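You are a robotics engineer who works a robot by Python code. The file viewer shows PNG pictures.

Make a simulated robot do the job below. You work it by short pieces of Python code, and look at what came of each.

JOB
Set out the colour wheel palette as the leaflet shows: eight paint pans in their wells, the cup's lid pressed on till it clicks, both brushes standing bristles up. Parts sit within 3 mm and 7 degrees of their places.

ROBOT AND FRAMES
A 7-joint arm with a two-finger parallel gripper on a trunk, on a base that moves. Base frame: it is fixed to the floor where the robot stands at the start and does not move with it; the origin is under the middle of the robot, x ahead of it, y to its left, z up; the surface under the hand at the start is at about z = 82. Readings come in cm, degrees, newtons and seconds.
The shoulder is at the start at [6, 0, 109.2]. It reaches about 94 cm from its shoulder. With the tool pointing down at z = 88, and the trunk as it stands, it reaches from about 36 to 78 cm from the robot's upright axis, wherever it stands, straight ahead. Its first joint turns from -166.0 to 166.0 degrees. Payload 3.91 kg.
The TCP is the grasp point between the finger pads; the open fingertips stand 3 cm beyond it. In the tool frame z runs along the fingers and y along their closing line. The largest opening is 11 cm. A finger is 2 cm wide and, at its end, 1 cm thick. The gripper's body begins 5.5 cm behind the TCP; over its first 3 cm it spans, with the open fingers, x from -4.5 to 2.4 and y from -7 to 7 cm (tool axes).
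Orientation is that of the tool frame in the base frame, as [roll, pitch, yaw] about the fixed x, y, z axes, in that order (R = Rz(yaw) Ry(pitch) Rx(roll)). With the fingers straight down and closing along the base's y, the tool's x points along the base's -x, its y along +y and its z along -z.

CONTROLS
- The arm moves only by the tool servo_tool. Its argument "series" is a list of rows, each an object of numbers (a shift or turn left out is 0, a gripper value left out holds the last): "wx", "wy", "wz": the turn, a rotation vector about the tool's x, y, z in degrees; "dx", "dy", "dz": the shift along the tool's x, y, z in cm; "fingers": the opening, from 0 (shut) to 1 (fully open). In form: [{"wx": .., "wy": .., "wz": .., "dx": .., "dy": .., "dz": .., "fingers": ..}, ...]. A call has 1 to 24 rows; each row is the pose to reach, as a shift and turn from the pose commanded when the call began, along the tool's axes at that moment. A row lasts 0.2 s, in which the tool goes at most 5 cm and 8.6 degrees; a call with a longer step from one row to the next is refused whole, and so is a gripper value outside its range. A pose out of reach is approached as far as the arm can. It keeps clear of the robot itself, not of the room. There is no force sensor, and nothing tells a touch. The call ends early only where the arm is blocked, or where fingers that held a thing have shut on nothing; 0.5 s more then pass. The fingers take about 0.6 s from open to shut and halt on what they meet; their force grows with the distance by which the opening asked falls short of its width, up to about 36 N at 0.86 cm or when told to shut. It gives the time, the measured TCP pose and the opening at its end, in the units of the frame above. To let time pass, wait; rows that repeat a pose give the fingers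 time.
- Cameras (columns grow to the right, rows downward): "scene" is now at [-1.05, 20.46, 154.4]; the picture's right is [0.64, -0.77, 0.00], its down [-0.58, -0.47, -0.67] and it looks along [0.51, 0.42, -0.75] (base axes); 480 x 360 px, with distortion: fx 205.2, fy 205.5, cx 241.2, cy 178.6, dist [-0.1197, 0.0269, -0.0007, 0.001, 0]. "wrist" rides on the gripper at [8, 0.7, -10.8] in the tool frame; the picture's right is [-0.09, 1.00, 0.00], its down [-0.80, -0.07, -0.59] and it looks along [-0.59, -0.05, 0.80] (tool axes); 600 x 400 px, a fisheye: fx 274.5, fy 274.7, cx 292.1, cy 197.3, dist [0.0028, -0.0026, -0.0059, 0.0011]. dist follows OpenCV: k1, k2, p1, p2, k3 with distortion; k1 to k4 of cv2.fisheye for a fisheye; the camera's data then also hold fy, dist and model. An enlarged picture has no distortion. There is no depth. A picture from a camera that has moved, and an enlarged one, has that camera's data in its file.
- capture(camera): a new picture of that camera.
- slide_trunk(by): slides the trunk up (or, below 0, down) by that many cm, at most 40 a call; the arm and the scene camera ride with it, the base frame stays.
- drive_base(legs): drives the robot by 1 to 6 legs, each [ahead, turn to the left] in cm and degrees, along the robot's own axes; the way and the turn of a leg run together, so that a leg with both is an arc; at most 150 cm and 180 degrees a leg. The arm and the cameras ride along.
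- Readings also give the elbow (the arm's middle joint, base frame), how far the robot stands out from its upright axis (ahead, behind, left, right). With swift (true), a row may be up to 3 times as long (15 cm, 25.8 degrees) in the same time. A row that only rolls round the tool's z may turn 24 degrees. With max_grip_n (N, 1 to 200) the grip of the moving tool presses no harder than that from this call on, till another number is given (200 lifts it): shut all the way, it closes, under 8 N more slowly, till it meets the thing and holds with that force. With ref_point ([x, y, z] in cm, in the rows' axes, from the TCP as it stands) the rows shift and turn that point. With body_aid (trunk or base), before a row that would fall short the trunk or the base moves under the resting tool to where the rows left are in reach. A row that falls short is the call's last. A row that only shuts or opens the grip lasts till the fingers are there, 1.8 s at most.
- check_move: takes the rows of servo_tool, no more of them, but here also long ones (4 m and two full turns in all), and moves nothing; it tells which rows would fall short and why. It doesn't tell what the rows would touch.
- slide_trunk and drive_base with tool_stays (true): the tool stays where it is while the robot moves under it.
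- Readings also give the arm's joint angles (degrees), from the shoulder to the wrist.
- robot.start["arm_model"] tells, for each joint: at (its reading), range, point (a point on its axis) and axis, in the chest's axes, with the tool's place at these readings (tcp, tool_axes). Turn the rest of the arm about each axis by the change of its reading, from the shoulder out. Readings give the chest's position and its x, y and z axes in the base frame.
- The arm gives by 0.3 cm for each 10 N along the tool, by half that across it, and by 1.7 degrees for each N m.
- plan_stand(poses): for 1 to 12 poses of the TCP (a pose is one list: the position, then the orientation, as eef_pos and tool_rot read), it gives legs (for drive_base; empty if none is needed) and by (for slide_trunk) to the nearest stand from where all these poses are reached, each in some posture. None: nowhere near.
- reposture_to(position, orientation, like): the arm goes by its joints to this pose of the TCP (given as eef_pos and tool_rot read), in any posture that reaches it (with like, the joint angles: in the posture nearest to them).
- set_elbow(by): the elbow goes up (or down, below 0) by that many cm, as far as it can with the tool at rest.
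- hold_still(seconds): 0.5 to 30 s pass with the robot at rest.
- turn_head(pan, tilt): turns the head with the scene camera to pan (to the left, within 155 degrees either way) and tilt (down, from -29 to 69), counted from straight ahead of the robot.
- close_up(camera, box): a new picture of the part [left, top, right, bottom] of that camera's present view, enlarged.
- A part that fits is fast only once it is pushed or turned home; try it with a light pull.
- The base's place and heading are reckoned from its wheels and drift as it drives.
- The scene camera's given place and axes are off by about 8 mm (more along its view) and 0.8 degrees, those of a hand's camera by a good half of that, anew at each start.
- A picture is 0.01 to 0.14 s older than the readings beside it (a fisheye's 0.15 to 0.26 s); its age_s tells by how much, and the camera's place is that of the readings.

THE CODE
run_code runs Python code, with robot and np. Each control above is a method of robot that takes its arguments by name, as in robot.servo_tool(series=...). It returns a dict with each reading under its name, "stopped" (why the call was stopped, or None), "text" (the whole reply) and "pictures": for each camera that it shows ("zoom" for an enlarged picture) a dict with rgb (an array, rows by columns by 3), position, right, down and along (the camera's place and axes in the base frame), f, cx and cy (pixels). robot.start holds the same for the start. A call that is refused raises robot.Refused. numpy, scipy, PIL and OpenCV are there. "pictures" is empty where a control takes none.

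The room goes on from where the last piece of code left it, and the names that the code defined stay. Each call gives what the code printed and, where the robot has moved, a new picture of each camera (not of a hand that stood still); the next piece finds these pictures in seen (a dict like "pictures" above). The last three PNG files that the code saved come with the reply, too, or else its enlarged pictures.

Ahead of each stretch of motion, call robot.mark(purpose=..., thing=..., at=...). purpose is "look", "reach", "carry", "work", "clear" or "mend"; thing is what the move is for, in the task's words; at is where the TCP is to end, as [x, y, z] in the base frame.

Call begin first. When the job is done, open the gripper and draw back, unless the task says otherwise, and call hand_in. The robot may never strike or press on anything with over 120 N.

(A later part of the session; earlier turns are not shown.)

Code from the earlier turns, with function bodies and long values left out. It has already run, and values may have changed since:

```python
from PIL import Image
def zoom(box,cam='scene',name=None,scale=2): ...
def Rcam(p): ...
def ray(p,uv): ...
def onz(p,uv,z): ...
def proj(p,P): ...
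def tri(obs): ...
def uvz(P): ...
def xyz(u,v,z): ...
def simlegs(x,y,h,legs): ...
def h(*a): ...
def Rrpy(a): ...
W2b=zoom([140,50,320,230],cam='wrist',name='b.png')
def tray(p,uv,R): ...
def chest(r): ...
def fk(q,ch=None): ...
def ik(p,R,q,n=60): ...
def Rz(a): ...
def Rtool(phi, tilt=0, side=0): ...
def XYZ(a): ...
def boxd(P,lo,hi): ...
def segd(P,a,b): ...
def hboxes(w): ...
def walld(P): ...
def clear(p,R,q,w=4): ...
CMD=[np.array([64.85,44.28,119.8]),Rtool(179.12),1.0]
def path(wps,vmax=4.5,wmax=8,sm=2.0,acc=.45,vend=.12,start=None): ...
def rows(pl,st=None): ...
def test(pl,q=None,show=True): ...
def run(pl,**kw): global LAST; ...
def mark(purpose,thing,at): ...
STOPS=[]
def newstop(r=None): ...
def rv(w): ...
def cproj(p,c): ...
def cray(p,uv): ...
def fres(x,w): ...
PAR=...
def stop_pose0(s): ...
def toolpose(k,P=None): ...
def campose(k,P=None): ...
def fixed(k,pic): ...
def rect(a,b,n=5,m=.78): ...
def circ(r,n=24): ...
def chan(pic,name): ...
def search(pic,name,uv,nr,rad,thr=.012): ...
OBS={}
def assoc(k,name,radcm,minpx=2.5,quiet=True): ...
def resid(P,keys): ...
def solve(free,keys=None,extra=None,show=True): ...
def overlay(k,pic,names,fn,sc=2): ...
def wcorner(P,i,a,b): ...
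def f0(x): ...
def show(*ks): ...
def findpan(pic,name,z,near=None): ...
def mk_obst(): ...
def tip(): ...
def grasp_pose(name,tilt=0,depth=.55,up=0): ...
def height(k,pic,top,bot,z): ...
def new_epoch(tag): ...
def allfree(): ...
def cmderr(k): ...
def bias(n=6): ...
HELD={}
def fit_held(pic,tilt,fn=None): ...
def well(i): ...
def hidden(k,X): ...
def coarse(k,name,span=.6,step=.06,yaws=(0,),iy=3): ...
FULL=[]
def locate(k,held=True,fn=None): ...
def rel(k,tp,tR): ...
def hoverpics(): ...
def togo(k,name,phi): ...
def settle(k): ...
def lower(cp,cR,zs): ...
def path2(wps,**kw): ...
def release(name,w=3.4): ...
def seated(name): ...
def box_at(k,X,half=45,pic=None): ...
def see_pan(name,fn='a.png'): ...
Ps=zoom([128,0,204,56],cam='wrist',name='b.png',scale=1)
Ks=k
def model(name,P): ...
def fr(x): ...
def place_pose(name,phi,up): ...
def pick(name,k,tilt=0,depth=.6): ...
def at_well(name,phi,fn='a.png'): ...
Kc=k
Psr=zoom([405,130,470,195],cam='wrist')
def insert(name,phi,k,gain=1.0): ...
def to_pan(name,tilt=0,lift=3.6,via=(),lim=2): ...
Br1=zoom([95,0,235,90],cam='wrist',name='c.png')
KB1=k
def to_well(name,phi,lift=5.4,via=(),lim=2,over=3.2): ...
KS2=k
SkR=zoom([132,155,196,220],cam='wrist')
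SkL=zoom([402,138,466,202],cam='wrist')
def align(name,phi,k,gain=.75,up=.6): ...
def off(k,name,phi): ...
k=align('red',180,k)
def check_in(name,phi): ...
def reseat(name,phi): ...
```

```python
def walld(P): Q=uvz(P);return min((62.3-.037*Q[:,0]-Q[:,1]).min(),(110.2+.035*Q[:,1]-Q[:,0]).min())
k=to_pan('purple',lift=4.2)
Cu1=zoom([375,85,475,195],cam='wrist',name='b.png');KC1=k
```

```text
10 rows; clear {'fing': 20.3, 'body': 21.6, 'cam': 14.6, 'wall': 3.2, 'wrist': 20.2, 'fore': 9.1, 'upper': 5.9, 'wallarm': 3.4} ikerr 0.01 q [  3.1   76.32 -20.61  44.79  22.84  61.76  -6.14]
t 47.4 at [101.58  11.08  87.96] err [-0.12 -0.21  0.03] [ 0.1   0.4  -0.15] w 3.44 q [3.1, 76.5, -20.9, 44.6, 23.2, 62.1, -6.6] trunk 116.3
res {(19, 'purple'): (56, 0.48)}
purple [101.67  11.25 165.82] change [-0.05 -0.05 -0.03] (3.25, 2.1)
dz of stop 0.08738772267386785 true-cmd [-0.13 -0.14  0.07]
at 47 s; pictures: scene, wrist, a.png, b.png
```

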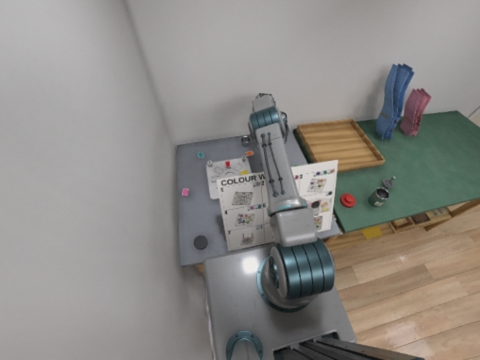

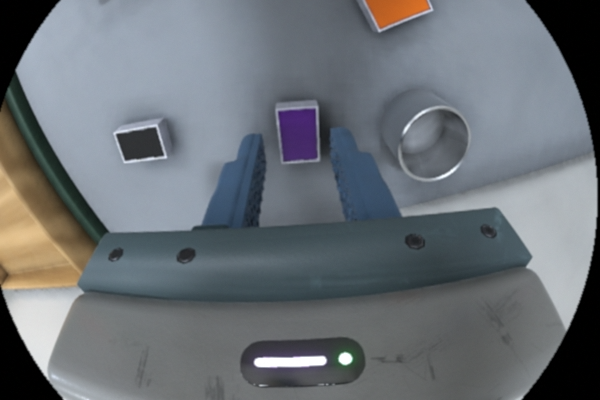

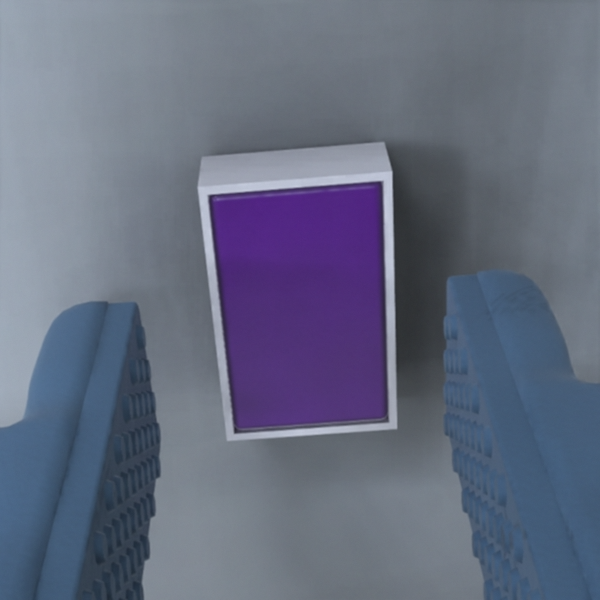

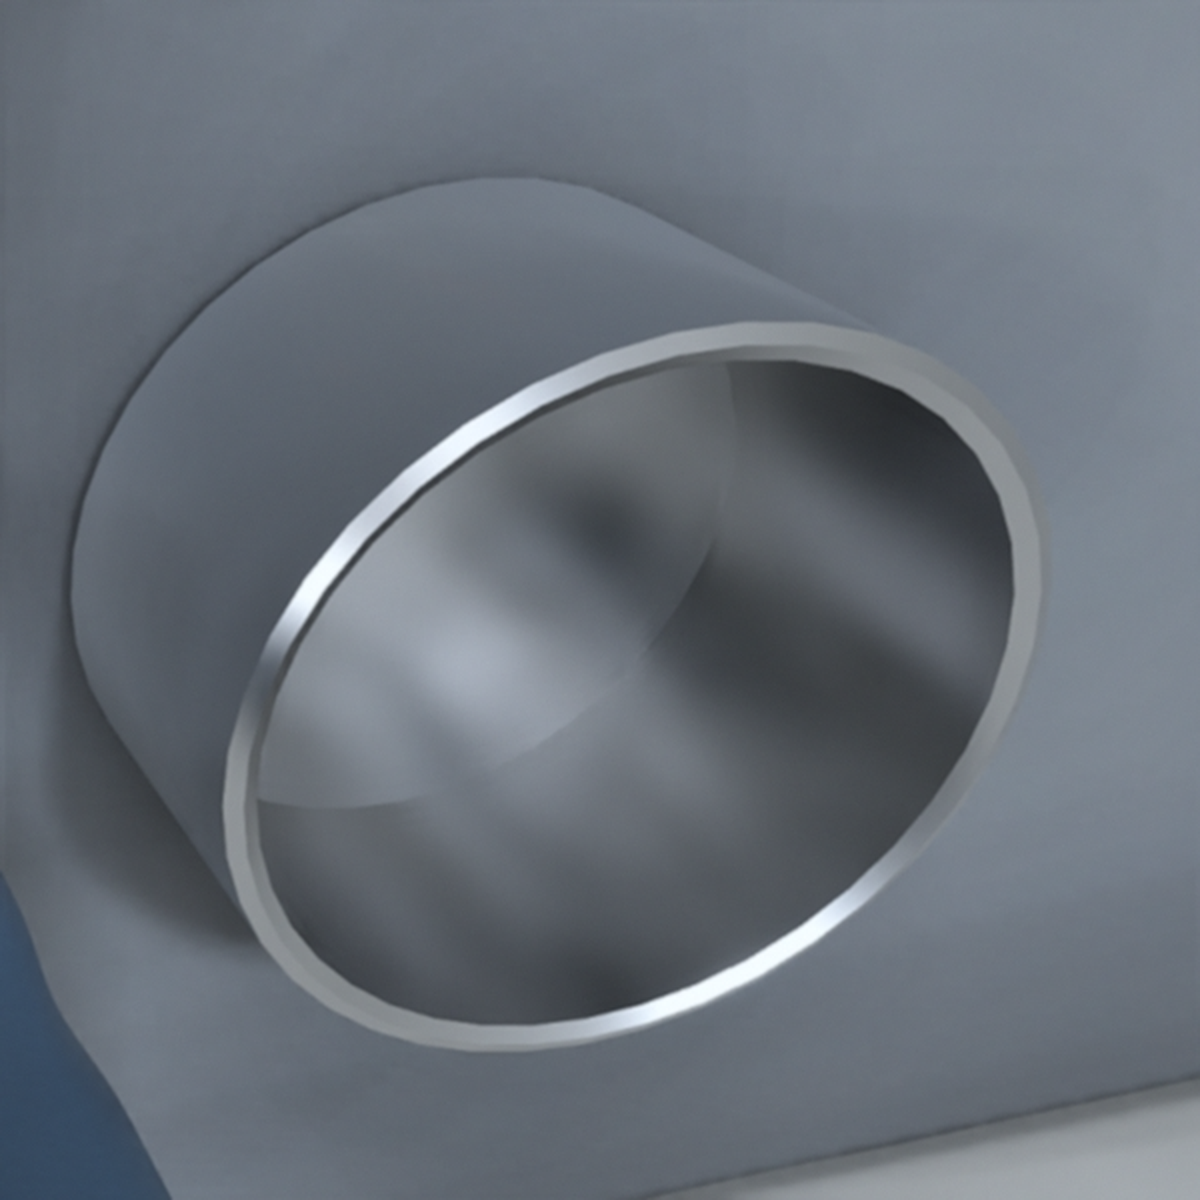

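```python
B0=XYZ([.02,-.05,.07])
def to_well(name,phi,lift=5.4,via=(),lim=2,over=3.2):
    hp,hR=place_pose(name,phi,.8);hp=hp-B0;d=CMD[0]-hp;d[2]=0;d/=np.linalg.norm(d)
    pl=path([(CMD[0]+[0,0,lift],)]+list(via)+[(hp+2.5*d+[0,0,over],hR),(hp+[0,0,1.9],),(hp+[0,0,1.1],)],sm=1.8,vend=.22)+lower(hp,hR,(.5,.15,0));q,m=test(pl)
    assert min(m.values())>lim
    mark('carry',name+' paint pan',place_pose(name,phi,0)[0]);run(pl);return at_well(name,phi)
def insert(name,phi,k,gain=.45):
    tp,tR=place_pose(name,phi,0.0);e=cmderr(k)[0];cp=tp-B0-gain*(e-B0)*[1,1,0]
    mark('carry',name+' paint pan',cp)
    run(lower(cp,tR,(.62,.44,.22,.05,0)));return check_in(name,phi)
pick('purple',k,depth=.6)
k=to_well('purple',90)
```

```text
t 49.7 at [101.72  11.27  85.66] err [-0.05 -0.05 -0.03] [-0.    0.4   0.11] w 2.36 q [3.4, 79.1, -20.6, 42.7, 23.2, 61.3, -5.8] trunk 116.3
held: top centre rel. tip [-0.05  0.01  0.68] rot [-0.07 -1.42  0.33] n 52 res 0.23
17 rows; clear {'fing': 11.9, 'body': 12.7, 'cam': 16.9, 'wall': 3.1, 'wrist': 13.5, 'fore': 8.5, 'upper': 5.3, 'wallarm': 3.3} ikerr 0.01 q [-36.94  56.48 -30.48 100.05  47.5   37.05  68.77]
t 53.4 at [83.62 38.05 87.72] err [-0.09 -0.02  0.13] [-0.16 -0.02 -0.04] w 2.36 q [-36.9, 56.3, -30.3, 100.3, 47.4, 36.8, 68.8] trunk 116.3
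held: top centre rel. tip [-0.06  0.01  0.66] rot [-0.01 -1.55  0.35] n 52 res 0.01
res {(20, 'pal'): (62, 0.37)}
palette seen [83.6  31.31 83.6  -1.77] change [ 0.1  -0.01 -0.02  0.09] score 5.8
to go [ 0.19 -0.02 -0.78] along/across [-0.01 -0.19] rot [ 0.07  0.15 -0.08]
true-cmd [-0.17 -0.03  0.07]
at 53 s; pictures: scene, wrist, a.png, b.png
```

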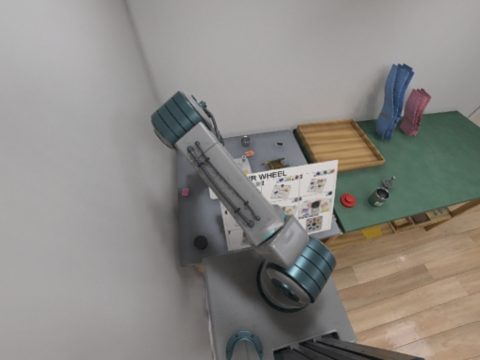

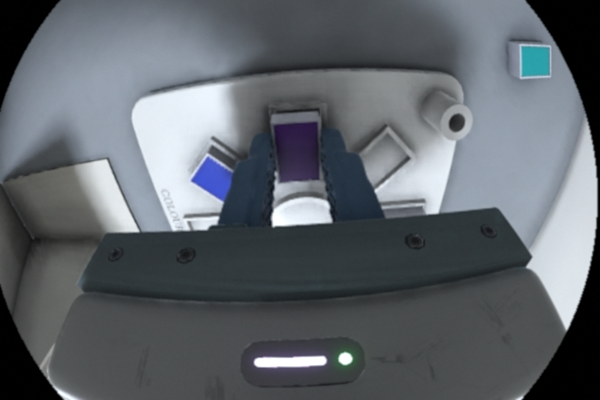

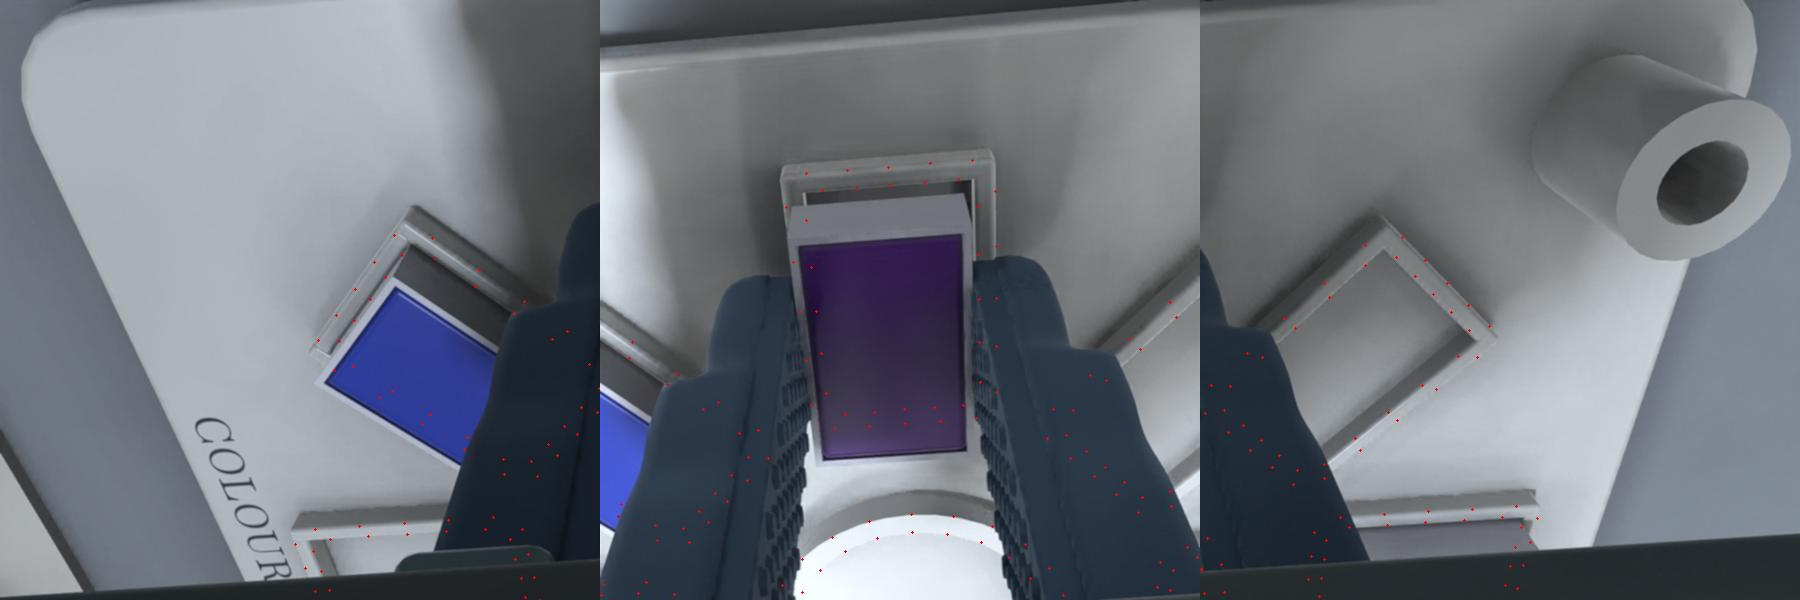

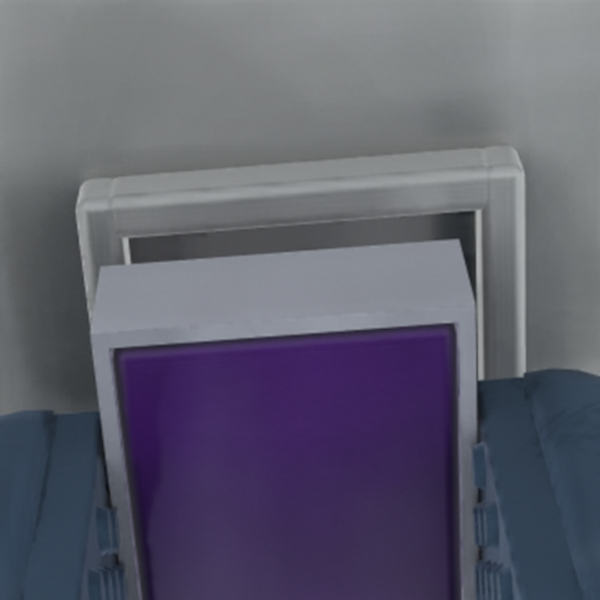

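```python
KS3=k;SkL2=zoom([418,85,478,145],cam='wrist');Tl=zoom([500,30,560,90],cam='wrist');print(findpan(fixed(k,Tl),'teal',PAR['pan'][0]))
def insert(name,phi,k):
    tp,tR=place_pose(name,phi,0.0);mark('carry',name+' paint pan',tp)
    zs=(.55,.4,.2,.05,0)
    if off(k,name,phi)>.09:
        cp=CMD[0]+.7*(tp-toolpose(k)[0]);cp[2]=tp[2]-B0[2]
        run(lower(cp,tR,(.6,.52,.5)));k=at_well(name,phi,None);zs=(.38,.18,.04,0);tp,tR=place_pose(name,phi,0.0)
        if off(k,name,phi)>.25: return False
    cp=CMD[0]+.6*(tp-toolpose(k)[0]);cp[2]=tp[2]-B0[2]+.03
    run(lower(cp,tR,zs));return check_in(name,phi)
ok=insert('purple',90,k);print(ok)
```

```text
(0.0933079719543457, array([100.49,  43.32,   9.34]), (3.23, 2.11))
t 54.0 at [83.78 38.03 87.25] err [-0.07 -0.02 -0.06] [-0.   -0.05 -0.01] w 2.36 q [-36.6, 56.8, -30.2, 99.8, 47.4, 36.8, 68.8] trunk 116.34
held: top centre rel. tip [-0.06  0.01  0.66] rot [ 0.   -1.56  0.36] n 52 res 0.02
res {(21, 'pal'): (53, 0.24)}
palette seen [83.55 31.37 83.54 -1.9 ] change [ 0.04  0.05 -0.08 -0.04] score 5.0
to go [-0.06 -0.03 -0.52] along/across [-0.03  0.06] rot [ 0.01  0.14 -0.01]
true-cmd [-0.05 -0.01  0.09]
t 54.9 at [83.56 37.91 86.88] err [-0.25 -0.13  0.04] [ 0.21 -0.26  0.  ] w 2.36 q [-36.5, 57.2, -29.8, 99.8, 47.7, 36.3, 68.6] trunk 116.34
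held: top centre rel. tip [-0.06  0.    0.66] rot [-0.01 -1.52  0.32] n 52 res 0.03
res {(22, 'pal'): (57, 0.3)}
palette seen [83.42 31.28 83.53 -1.6 ] change [-0.09 -0.04 -0.09  0.26] score 5.5
to go [-0.01  0.05 -0.09] along/across [0.05 0.01] rot [-0.01  0.17 -0.1 ]
true-cmd [-0.08 -0.08  0.12]
True
at 55 s; pictures: scene, wrist, b.png
```

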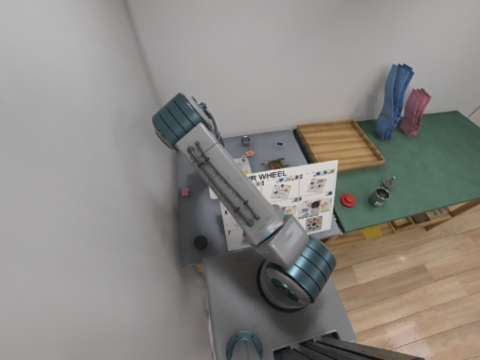

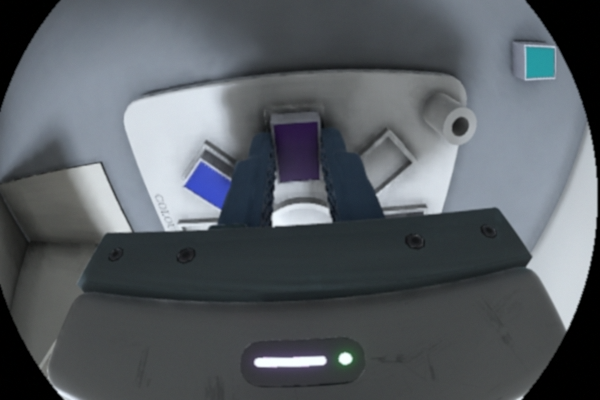

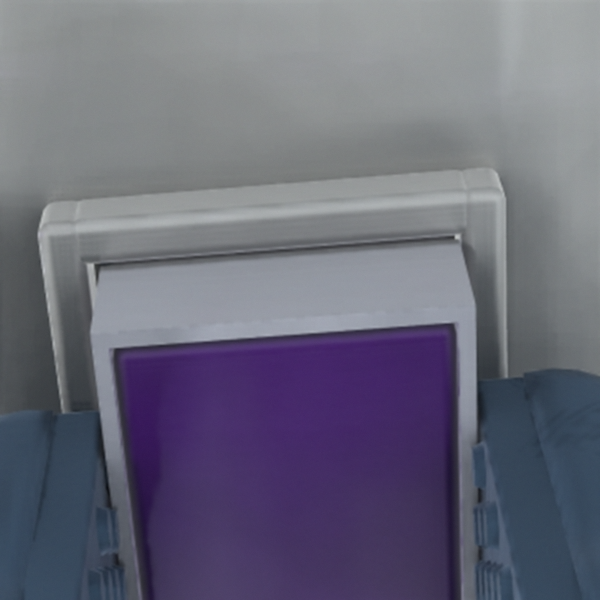

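```python
PAR['teal']=np.array([100.42,43.32,189.5])
release('purple paint pan');seated('purple');FULL.append(2)
k=to_pan('green',lift=4.2)
Br3=zoom([340,60,500,215],cam='wrist',name='b.png');KB3=k;print(Br3['f'])
```

```text
t 55.5 at [83.56 37.94 86.86] err [-0.25 -0.09  0.02] [ 0.01 -0.26  0.  ] w 3.42 q [-36.5, 57.2, -29.8, 99.7, 47.7, 36.3, 68.6] trunk 116.33
held: top centre rel. tip [-0.07  0.01  0.65] rot [-0.02 -2.11  0.15] n 52 res 0.02
res {(23, 'pal'): (58, 0.4)}
palette seen [83.38 31.29 83.7  -1.86] change [-0.12 -0.03  0.09 -0.01] score 4.8
to go [-0.02  0.01  0.11] along/across [0.01 0.02] rot [0.04 0.79 0.23]
17 rows; clear {'fing': 11.7, 'body': 12.5, 'cam': 6.8, 'wall': 10.4, 'wrist': 12.5, 'fore': 9.6, 'upper': 16.9, 'wallarm': 11.4} ikerr 0.00 q [ 20.9   54.33 -10.44  93.33  15.38  33.74 -41.68]
t 59.6 at [81.17 -1.62 88.  ] err [-0.08  0.07  0.07] [-0.1   0.1  -0.19] w 3.42 q [20.8, 54.2, -10.7, 93.5, 15.7, 34.0, -42.2] trunk 116.31
res {(24, 'green'): (56, 0.15)}
green [ 81.31  -1.55 181.45] change [0.05 0.13 0.53] (3.22, 2.1)
dz of stop -0.0056441739423412065 true-cmd [-0.1   0.05  0.07]
669.6
at 60 s; pictures: scene, wrist, c.png, a.png, b.png
```

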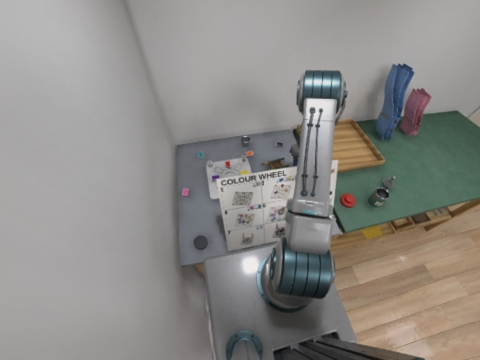

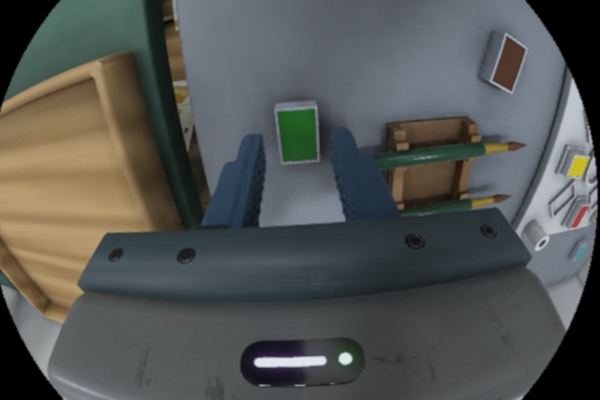

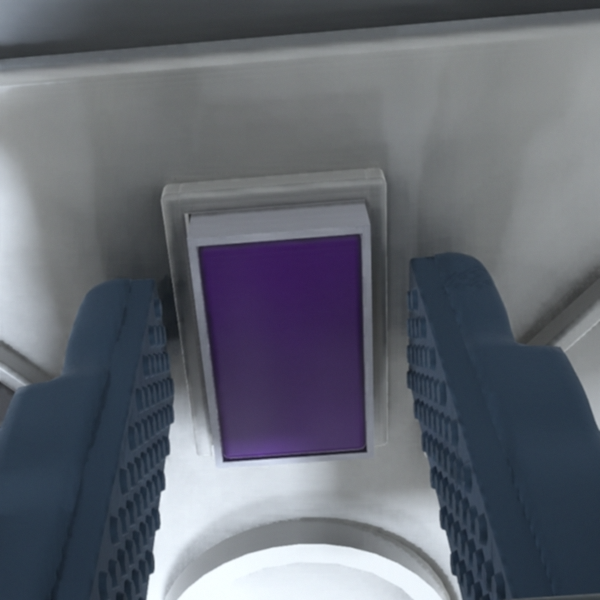

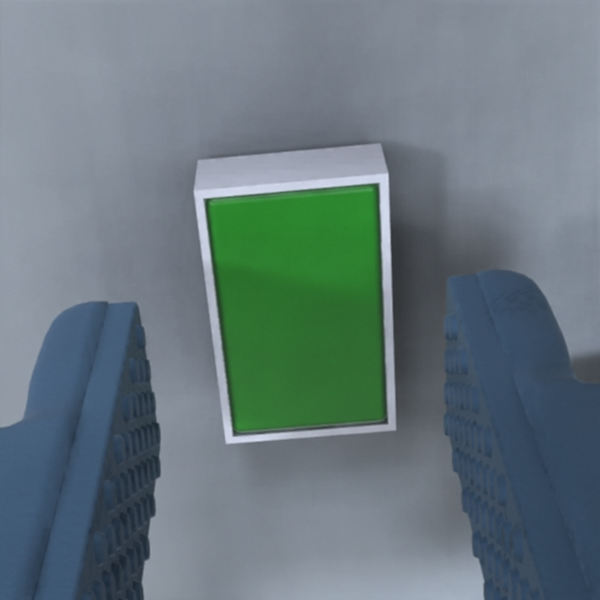

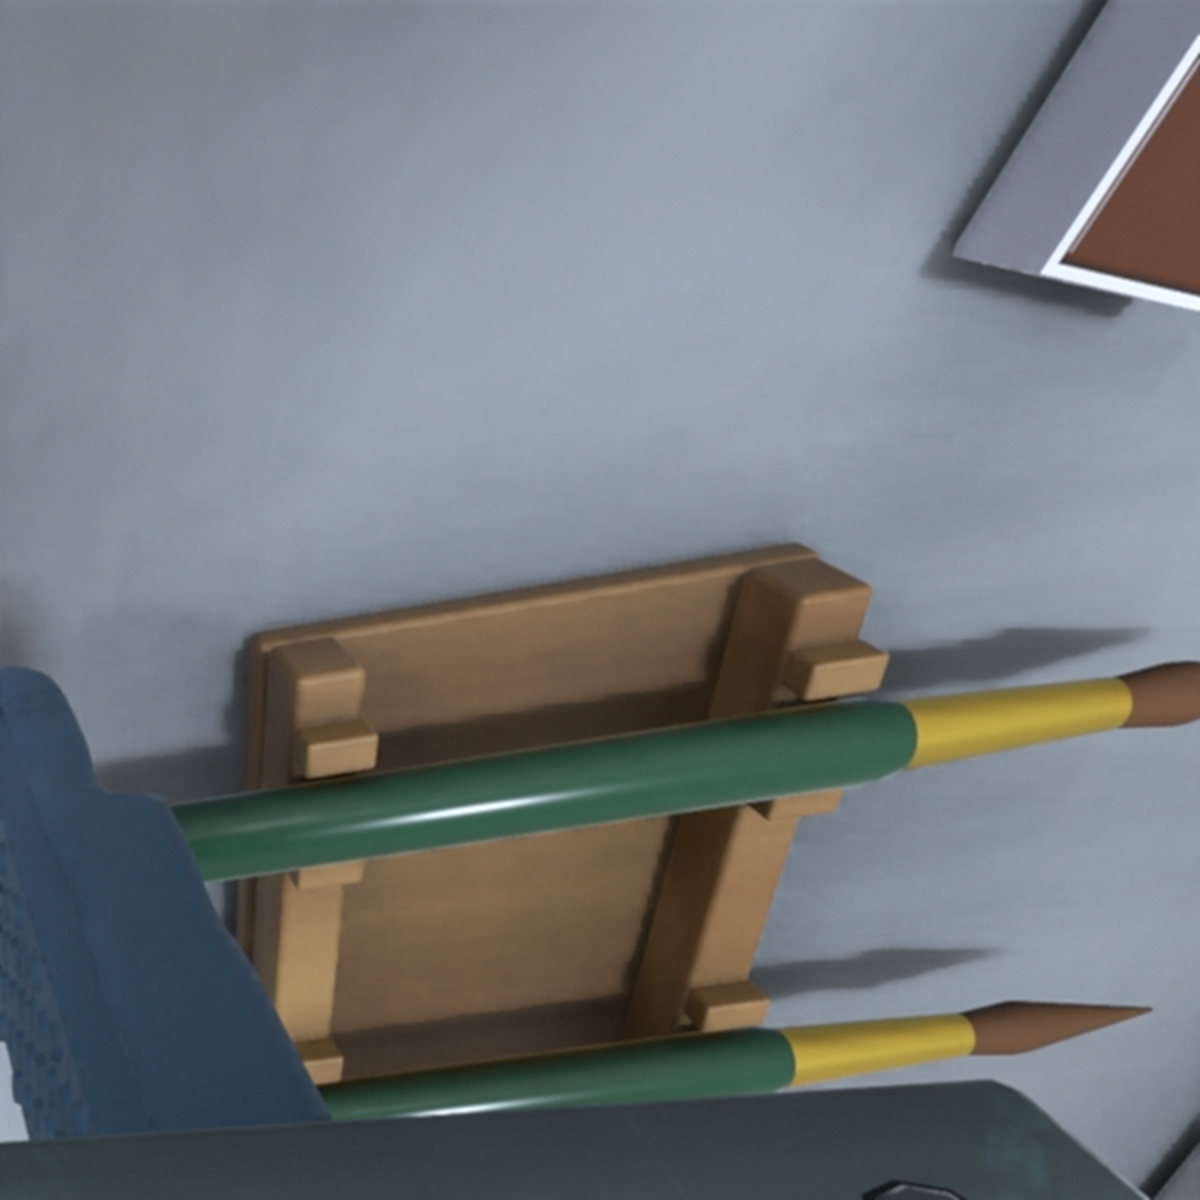

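```python
fa=fixed(0,W2b);fb=fixed(KB1,Br1);fc=fixed(KB3,Br3)
E1=tri([(fa,h(424,534)),(fb,h(535,908))]);E2=tri([(fa,h(488,675)),(fb,h(1008,842))])
Fe1=tri([(fa,h(680,481)),(fc,h(905,735))]);Fe2=tri([(fa,h(728,627)),(fc,h(785,1057))]);Tp2=tri([(fa,h(872,600)),(fc,h(1154,1009))])
for n,x in dict(E1=E1,E2=E2,Fe1=Fe1,Fe2=Fe2,Tp2=Tp2).items(): print(n,uvz(x[0]),x[1])
assert uvz(E1[0])[1]>PAR['green'][1]+1.72+1.5+.4
pick('green',k,depth=.6)
k=to_well('green',223)
```

```text
E1 [82.9   2.51 84.05] [0.04 0.04]
E2 [87.67  2.99 84.14] [0. 0.]
Fe1 [81.92 10.92 84.33] [0.06 0.06]
Fe2 [86.63 11.38 84.36] [0.09 0.09]
Tp2 [86.27 16.13 84.17] [0.08 0.08]
t 61.8 at [81.44 -1.61 85.68] err [ 0.08 -0.03 -0.01] [-0.1   0.1  -0.25] w 2.35 q [21.1, 56.9, -10.0, 92.3, 15.8, 32.3, -42.5] trunk 116.31
held: top centre rel. tip [0.09 0.   0.54] rot [-0.05 -0.85 -0.01] n 52 res 0.06
13 rows; clear {'fing': 7.5, 'body': 7.7, 'cam': 4.5, 'wall': 23.7, 'wrist': 8.8, 'fore': 7.2, 'upper': 16.4, 'wallarm': 23.3} ikerr 0.01 q [ -5.37  46.39  -2.85 113.79   6.04  19.94 -46.28]
t 64.7 at [78.61 26.9  87.81] err [-0.04  0.06  0.08] [0.1  0.   0.25] w 2.35 q [-5.3, 46.2, -2.8, 114.1, 5.8, 19.7, -45.8] trunk 116.36
held: top centre rel. tip [0.07 0.   0.49] rot [-0.02 -1.14  0.04] n 52 res 0.03
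res {(25, 'pal'): (72, 0.47)}
palette seen [83.54 31.37 83.5  -1.97] change [ 0.04  0.05 -0.11 -0.13] score 7.8
to go [ 0.11 -0.09 -0.85] along/across [-0.02  0.14] rot [-0.15  0.04 -0.21]
true-cmd [-0.1   0.03  0.16]
at 65 s; pictures: scene, wrist, a.png, b.png
```

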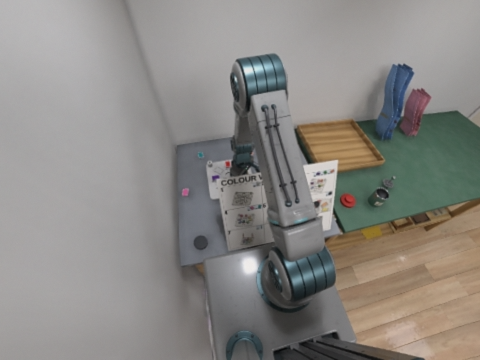

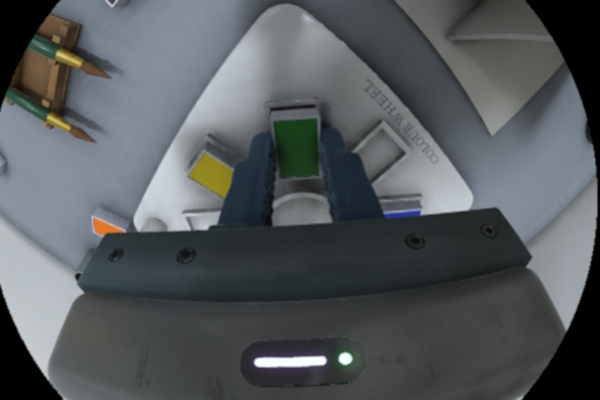

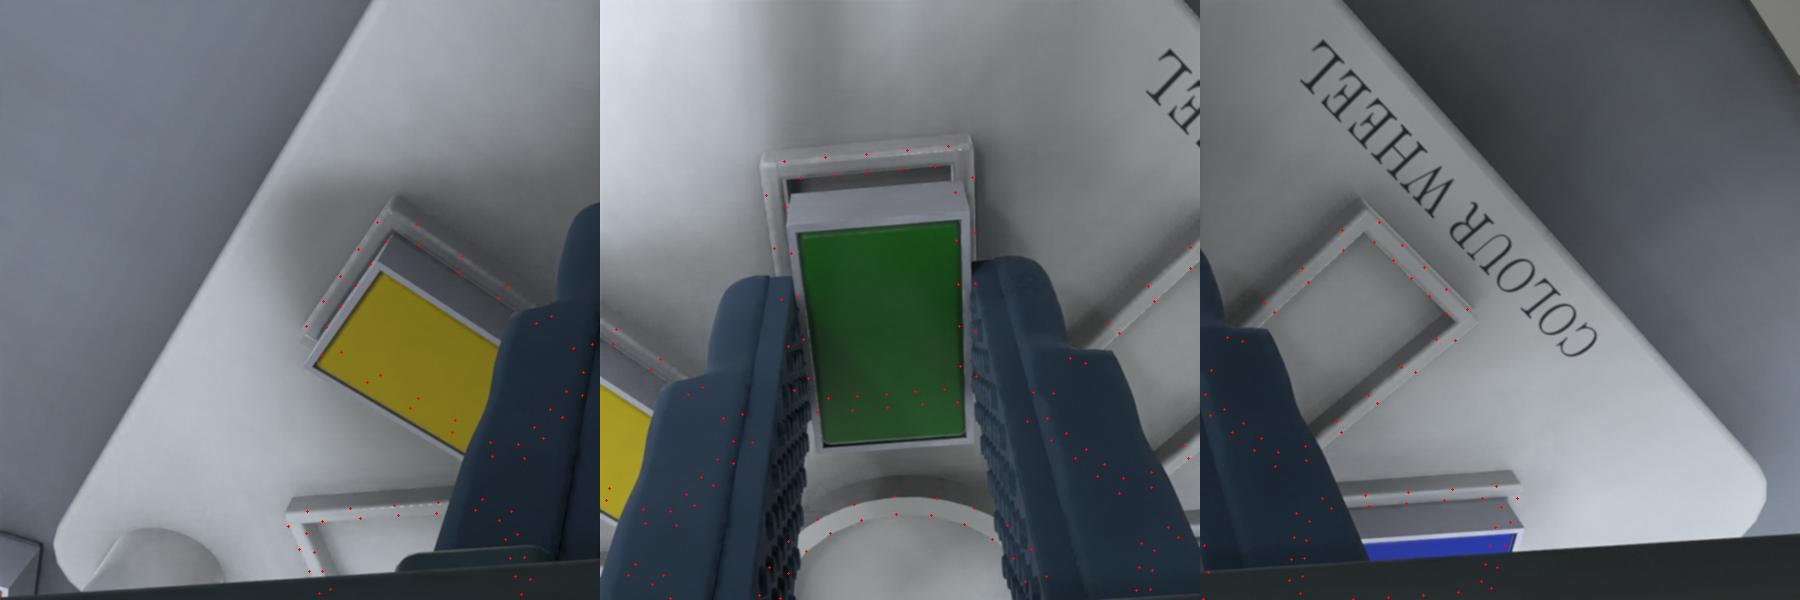

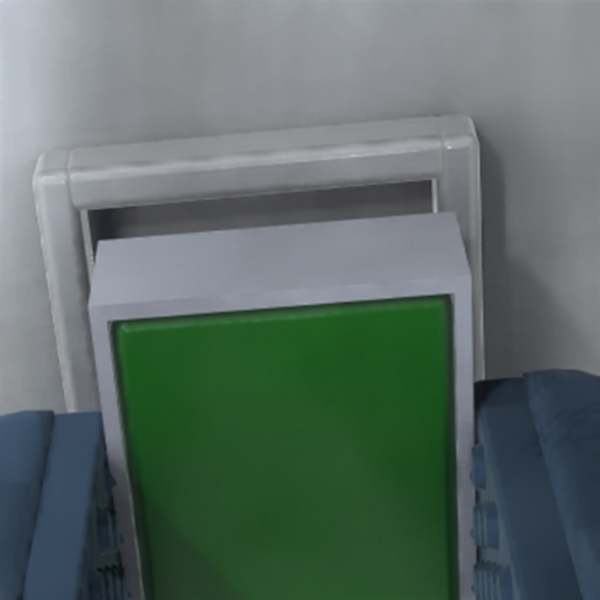

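```python
ok=insert('green',223,k);print(ok)
```

```text
t 65.6 at [78.67 26.89 87.39] err [-0.06  0.1  -0.08] [0.1  0.   0.25] w 2.35 q [-5.2, 46.8, -2.7, 113.7, 5.8, 19.5, -45.8] trunk 116.36
held: top centre rel. tip [0.07 0.   0.49] rot [-0.02 -1.14  0.03] n 52 res 0.03
res {(26, 'pal'): (66, 0.47)}
palette seen [83.47 31.41 83.57 -1.72] change [-0.03  0.09 -0.04  0.14] score 7.0
to go [ 0.   -0.06 -0.41] along/across [0.04 0.04] rot [-0.11  0.02 -0.24]
true-cmd [-0.07  0.06 -0.02]
t 66.6 at [78.76 26.82 86.92] err [ 0.03  0.07 -0.07] [0.   0.   0.25] w 2.35 q [-5.0, 47.5, -2.5, 113.3, 5.8, 19.3, -45.9] trunk 116.36
held: top centre rel. tip [0.07 0.   0.49] rot [-0.01 -1.2   0.06] n 52 res 0.03
res {(27, 'pal'): (67, 0.51)}
palette seen [83.52 31.33 83.6  -1.81] change [ 0.02  0.01 -0.01  0.04] score 7.5
to go [-0.13 -0.03  0.06] along/across [ 0.11 -0.07] rot [-0.03  0.01 -0.25]
true-cmd [ 0.06  0.06 -0.02]
True
at 67 s; pictures: scene, wrist, b.png
```

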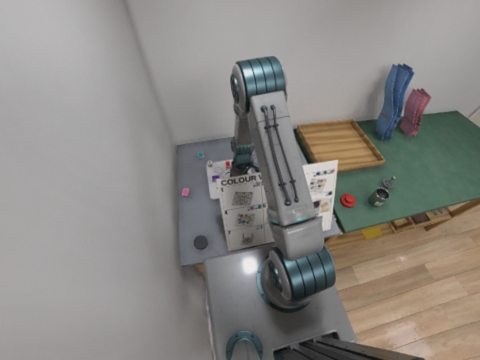

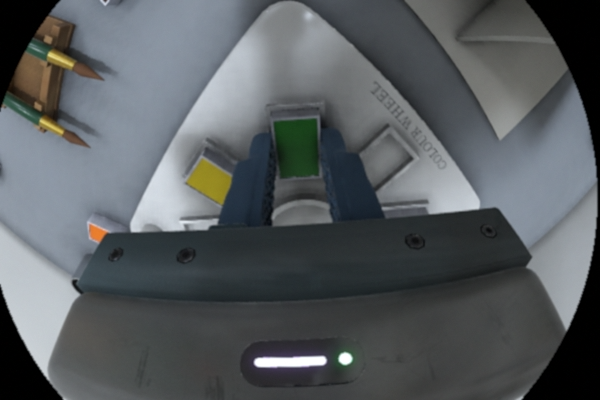

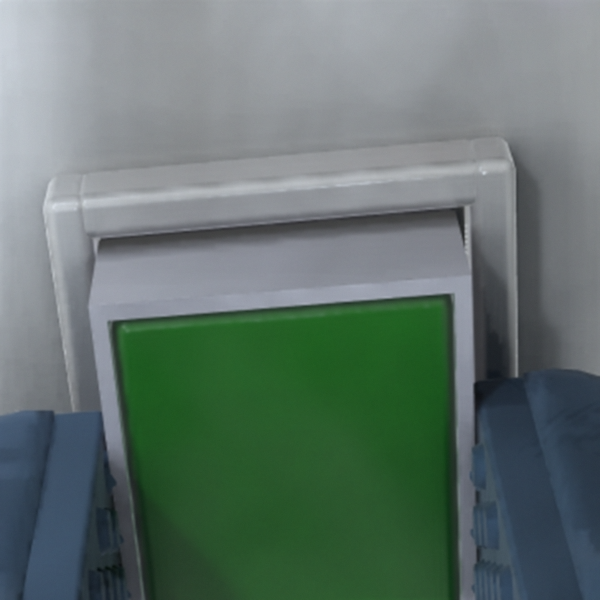

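```python
release('green paint pan');seated('green');FULL.append(5)
k=to_pan('orange',lift=4.2)
```

```text
t 67.2 at [78.78 26.82 86.91] err [ 0.05  0.07 -0.08] [-0.1  -0.1   0.35] w 3.41 q [-5.1, 47.5, -2.6, 113.3, 5.8, 19.3, -45.9] trunk 116.36
held: top centre rel. tip [ 0.1  -0.03  0.52] rot [-0.01 -0.63 -0.03] n 52 res 0.01
res {(28, 'pal'): (66, 0.48)}
palette seen [83.53 31.32 83.61 -2.06] change [ 0.03  0.   -0.   -0.21] score 7.5
to go [-0.1  -0.01  0.04] along/across [ 0.08 -0.06] rot [-0.01  0.06 -0.21]
21 rows; clear {'fing': 7.4, 'body': 7.9, 'cam': 4.3, 'wall': 8.1, 'wrist': 8.9, 'fore': 7.4, 'upper': 10.9, 'wallarm': 9.8} ikerr 0.00 q [-13.13  67.16 -32.55  72.97  39.64  51.01  49.17]
t 71.7 at [95.51 18.85 88.08] err [-0.02  0.06  0.15] [ 0.   -0.1   0.17] w 3.41 q [-12.8, 66.8, -31.8, 73.2, 38.8, 50.7, 49.8] trunk 116.23
res {(29, 'orange'): (56, 0.17)}
orange [ 95.71  18.73 101.85] change [ 0.16 -0.05  0.18] (3.28, 2.08)
dz of stop -0.041080694252331115 true-cmd [-0.02  0.04  0.06]
at 72 s; pictures: scene, wrist, c.png, a.png
```

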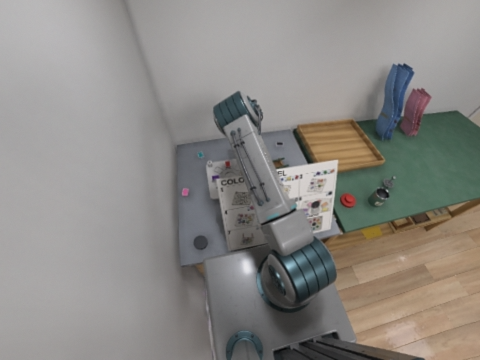

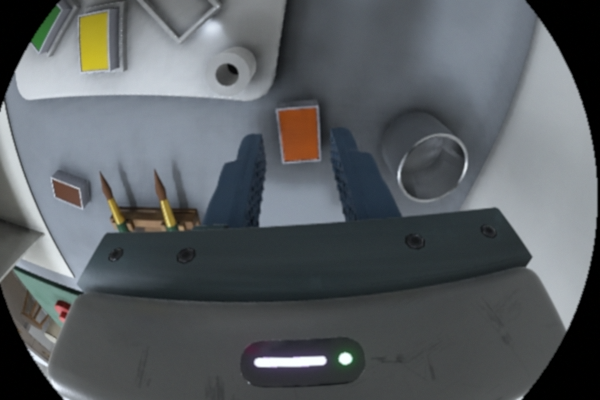

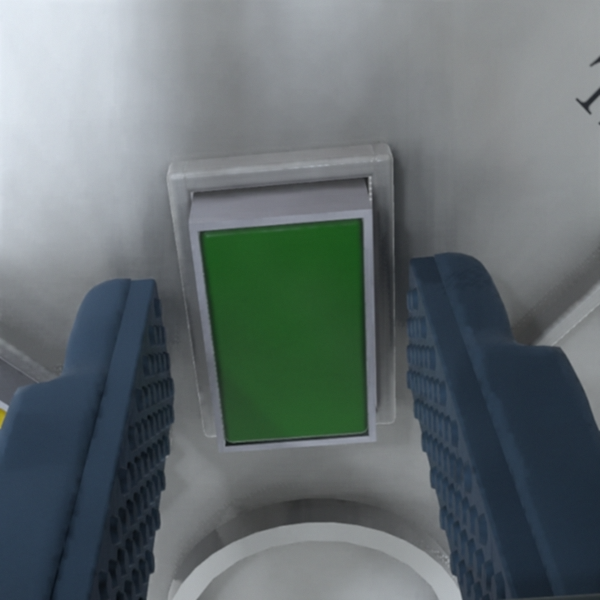

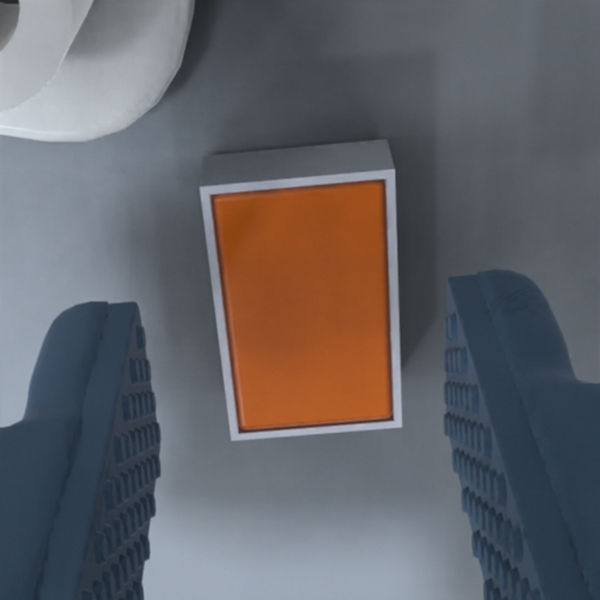

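```python
KS4=k;SkR2=zoom([198,38,262,102],cam='wrist');Br4=zoom([92,160,200,236],cam='wrist');Cu2=zoom([375,103,475,207],cam='wrist')
pick('orange',k,depth=.6)
k=to_well('orange',133,lift=5.8,over=3.6)
```

```text
t 74.2 at [95.66 18.8  85.89] err [-0.04  0.06  0.2 ] [-0.   -0.1  -0.15] w 2.35 q [-12.8, 69.7, -32.4, 71.6, 40.9, 50.0, 48.5] trunk 116.38
held: top centre rel. tip [0.12 0.   0.47] rot [ 0.02 -0.92  0.04] n 52 res 0.03
12 rows; clear {'fing': 16.8, 'body': 16.8, 'cam': 14.5, 'wall': 8.0, 'wrist': 18.3, 'fore': 13.2, 'upper': 10.3, 'wallarm': 9.6} ikerr 0.01 q [-19.69  57.12 -25.1   93.43  35.68  37.65  21.81]
t 76.9 at [88.11 26.4  87.74] err [-0.02 -0.01 -0.05] [-0.    0.   -0.05] w 2.35 q [-18.9, 56.8, -24.0, 93.6, 34.4, 37.0, 22.6] trunk 116.38
held: top centre rel. tip [0.11 0.01 0.47] rot [-0.03 -0.96 -0.04] n 52 res 0.03
res {(30, 'pal'): (30, 1.19)}
palette seen [83.35 31.33 83.44  0.05] change [-0.15  0.01 -0.17  1.9 ] score 3.5
to go [-0.07  0.08 -0.8 ] along/across [-0.11  0.01] rot [ 0.02  0.01 -0.01]
true-cmd [ 0.08 -0.13  0.08]
at 77 s; pictures: scene, wrist, a.png, b.png
```

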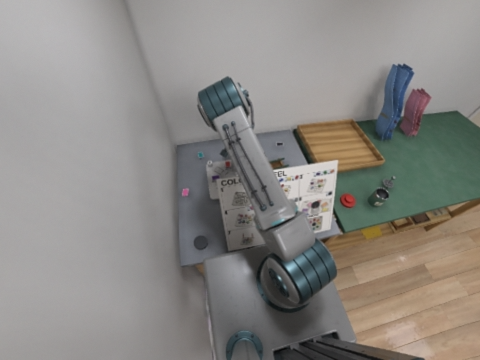

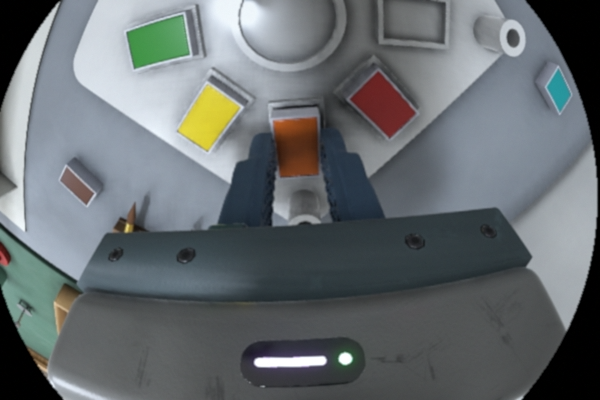

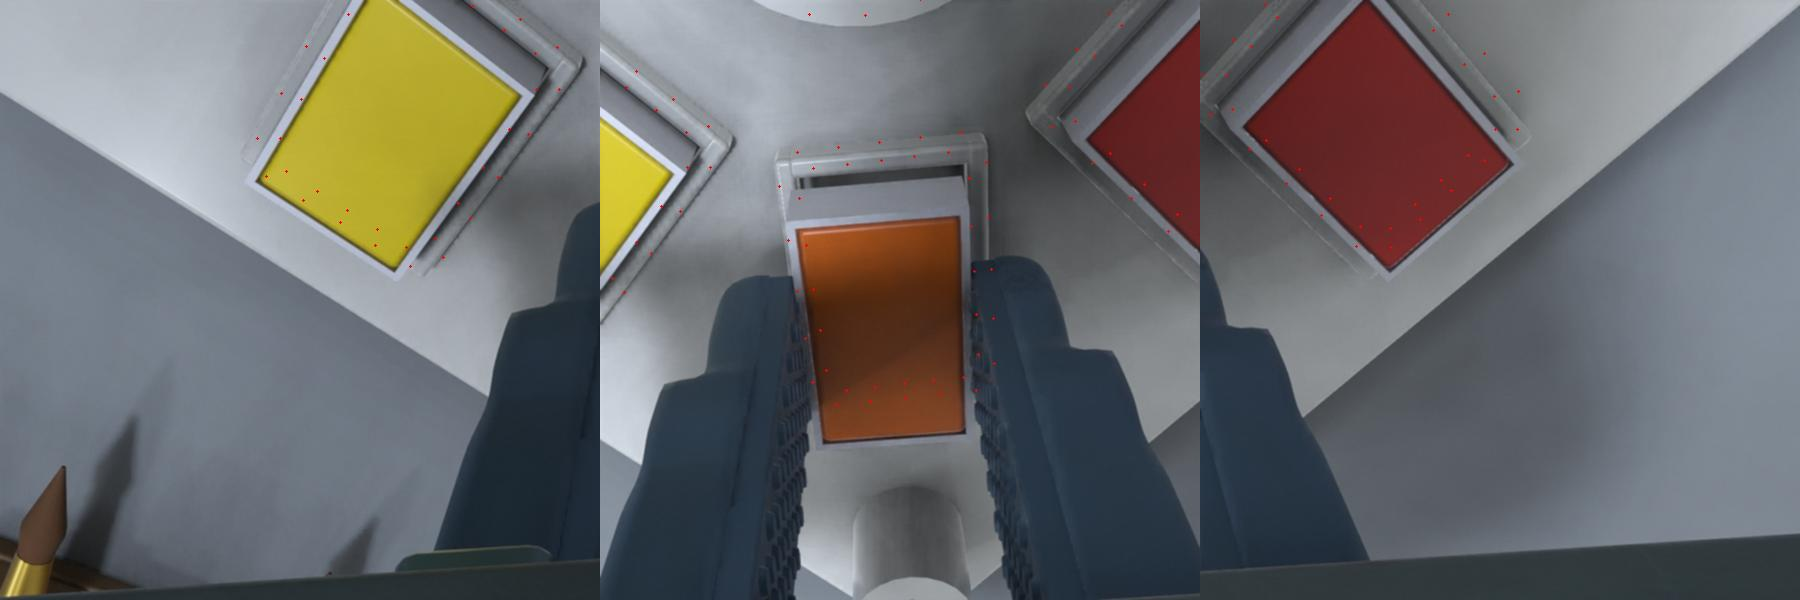

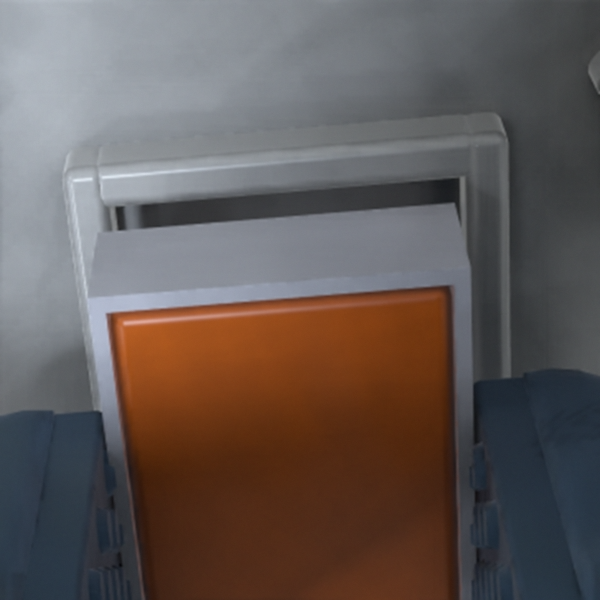

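```python
OBS.pop((k,'pal'));PAR['s%d'%k]=np.zeros(6);settle(k)
XL=tri([(fixed(Ks,Ps),(273,294)),(fixed(KS2,STOPS[KS2]['pics'][2]),(409,421)),(fixed(KS3,STOPS[KS3]['pics'][2]),(502,182))])
XR=tri([(fixed(Kc,STOPS[Kc]['pics'][2]),(415,400)),(fixed(KS2,STOPS[KS2]['pics'][1]),(180,465))])
u,v,z,yaw=PAR['pal']
for X,e in (XL,XR): print(uvz(X),e,Rz(17.7+yaw).T@(X-xyz(u,v,z)))
l=Rz(17.7+yaw).T@(XL[0]-xyz(u,v,z));r_=Rz(17.7+yaw).T@(XR[0]-xyz(u,v,z))
PAR['sk']=np.array([(l[0]+r_[0])/2,(l[1]-r_[1])/2,(l[2]+r_[2])/2,.58,1.15])
_model2=model
def model(name,P):
    X,N=_model2(name,P)
    if name=='pal':
        u,v,z,yaw=P['pal'];a,b,hh,ri,ro=P['sk'];R=Rz(17.7+yaw);c1,m1=circ(ri,12);c2,m2=circ(ro,16)
        p=np.r_[c1,c2];n=np.r_[-m1,m2]
        X=np.r_[X,(p+[a,b,hh])@R.T+xyz(u,v,z),(p+[a,-b,hh])@R.T+xyz(u,v,z)];N=np.r_[N,n@R.T,n@R.T]
    return X,N
for kk,ps in ((Ks,[Ps]),(Kc,[Psr]),(KS2,[SkR,SkL]),(KS3,[SkL2]),(KS4,[SkR2])): STOPS[kk]['pics']+=ps
ks=(Ks,Kc,KS2,KS3)
for rad in (.1,.06,.05):
    for kk in ks: assoc(kk,'pal',rad)
    solve(['sk'],keys=[(kk,'pal') for kk in ks],show=False)
solve(['sk']+['s%d'%kk for kk in ks],keys=[(kk,'pal') for kk in ks]);show('sk')
def hoverpics():
    s=newstop();s['hp']=zoom([245,100,355,205],cam='wrist');s['pics']=morepics();return s,len(STOPS)-1
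def morepics(): return [p for p in [zoom(b,cam='wrist') for b in ([225,70,375,220],[130,100,260,230],[340,90,470,220],[215,2,360,100],[110,2,225,100],[365,2,470,95],[465,8,530,70])] if p['f']>200]
def locate(k,held=True,fn=None,span=.45,yaws=(0,)):
    s=STOPS[k];PAR.setdefault('s%d'%k,np.zeros(6))
    if held is True: s['occ']=[([-2.2,-1.3,2.2],[2.05,1.3,4.05 if HELD['tilt'] else 3.8])]
    s['wocc']=[(well(i)[0],Rz(17.7+well(i)[1]),[-1.98,-1.38,-.5],[1.98,1.38,1.0]) for i in FULL]+XOCC
    old=PAR['pal'].copy();b=coarse(k,'pal',span=span,yaws=yaws);PAR['pal']=old+[*b[1],0,b[2]]
    for rad in (.12,.08,.06):
        assoc(k,'pal',rad);solve(['pal'],keys=[(k,'pal')],show=rad<.07,extra=lambda P:[(P['pal'][3]-old[3])/.4])
    print('palette seen',PAR['pal'],'change',PAR['pal']-old,'score %.1f'%b[0])
    if fn:
        ims=[]
        for pic in s['pics'][:6]: overlay(k,pic,['pal'],'/tmp/o.jpg',1);ims.append(np.array(Image.open('/tmp/o.jpg')))
        Image.fromarray(np.vstack([np.hstack([ims[i] for i in o]) for o in ((4,3,5),(1,0,2))]) if len(ims)==6 else np.hstack(ims[:3])).save(fn)
    return old
XOCC=[]
def settle(k):
    js=sorted(j for j,n in OBS if n=='pal')[-12:]
    solve(['pal']+['s%d'%j for j in js],keys=[(j,'pal') for j in js],show=False)
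STOPS[k]['pics']=morepics();locate(k,fn='a.png');settle(k);togo(k,'orange',133);print(uvz(cmderr(k)[0]),PAR['pal'])
```

```text
[92.15 39.47 85.74] [0.02 0.03 0.01] [8.38 8.42 2.13]
[91.26 23.1  86.32] [0.01 0.01] [ 8.02 -7.97  2.71]
res {(9, 'pal'): (454, 0.24), (10, 'pal'): (160, 0.43), (14, 'pal'): (217, 0.47), (20, 'pal'): (109, 0.32)}
sk [8.397, 8.379, 2.151, 0.544, 1.051]
res {(30, 'pal'): (172, 0.51)}
palette seen [83.54 31.34 83.5  -1.69] change [ 0.04  0.02 -0.11  0.17] score 16.3
to go [ 0.12  0.02 -0.86] along/across [0.07 0.1 ] rot [ 0.03  0.   -0.12]
[-0.08 -0.03  0.12] [83.51 31.35 83.59 -1.77]
at 77 s; pictures: a.png
```

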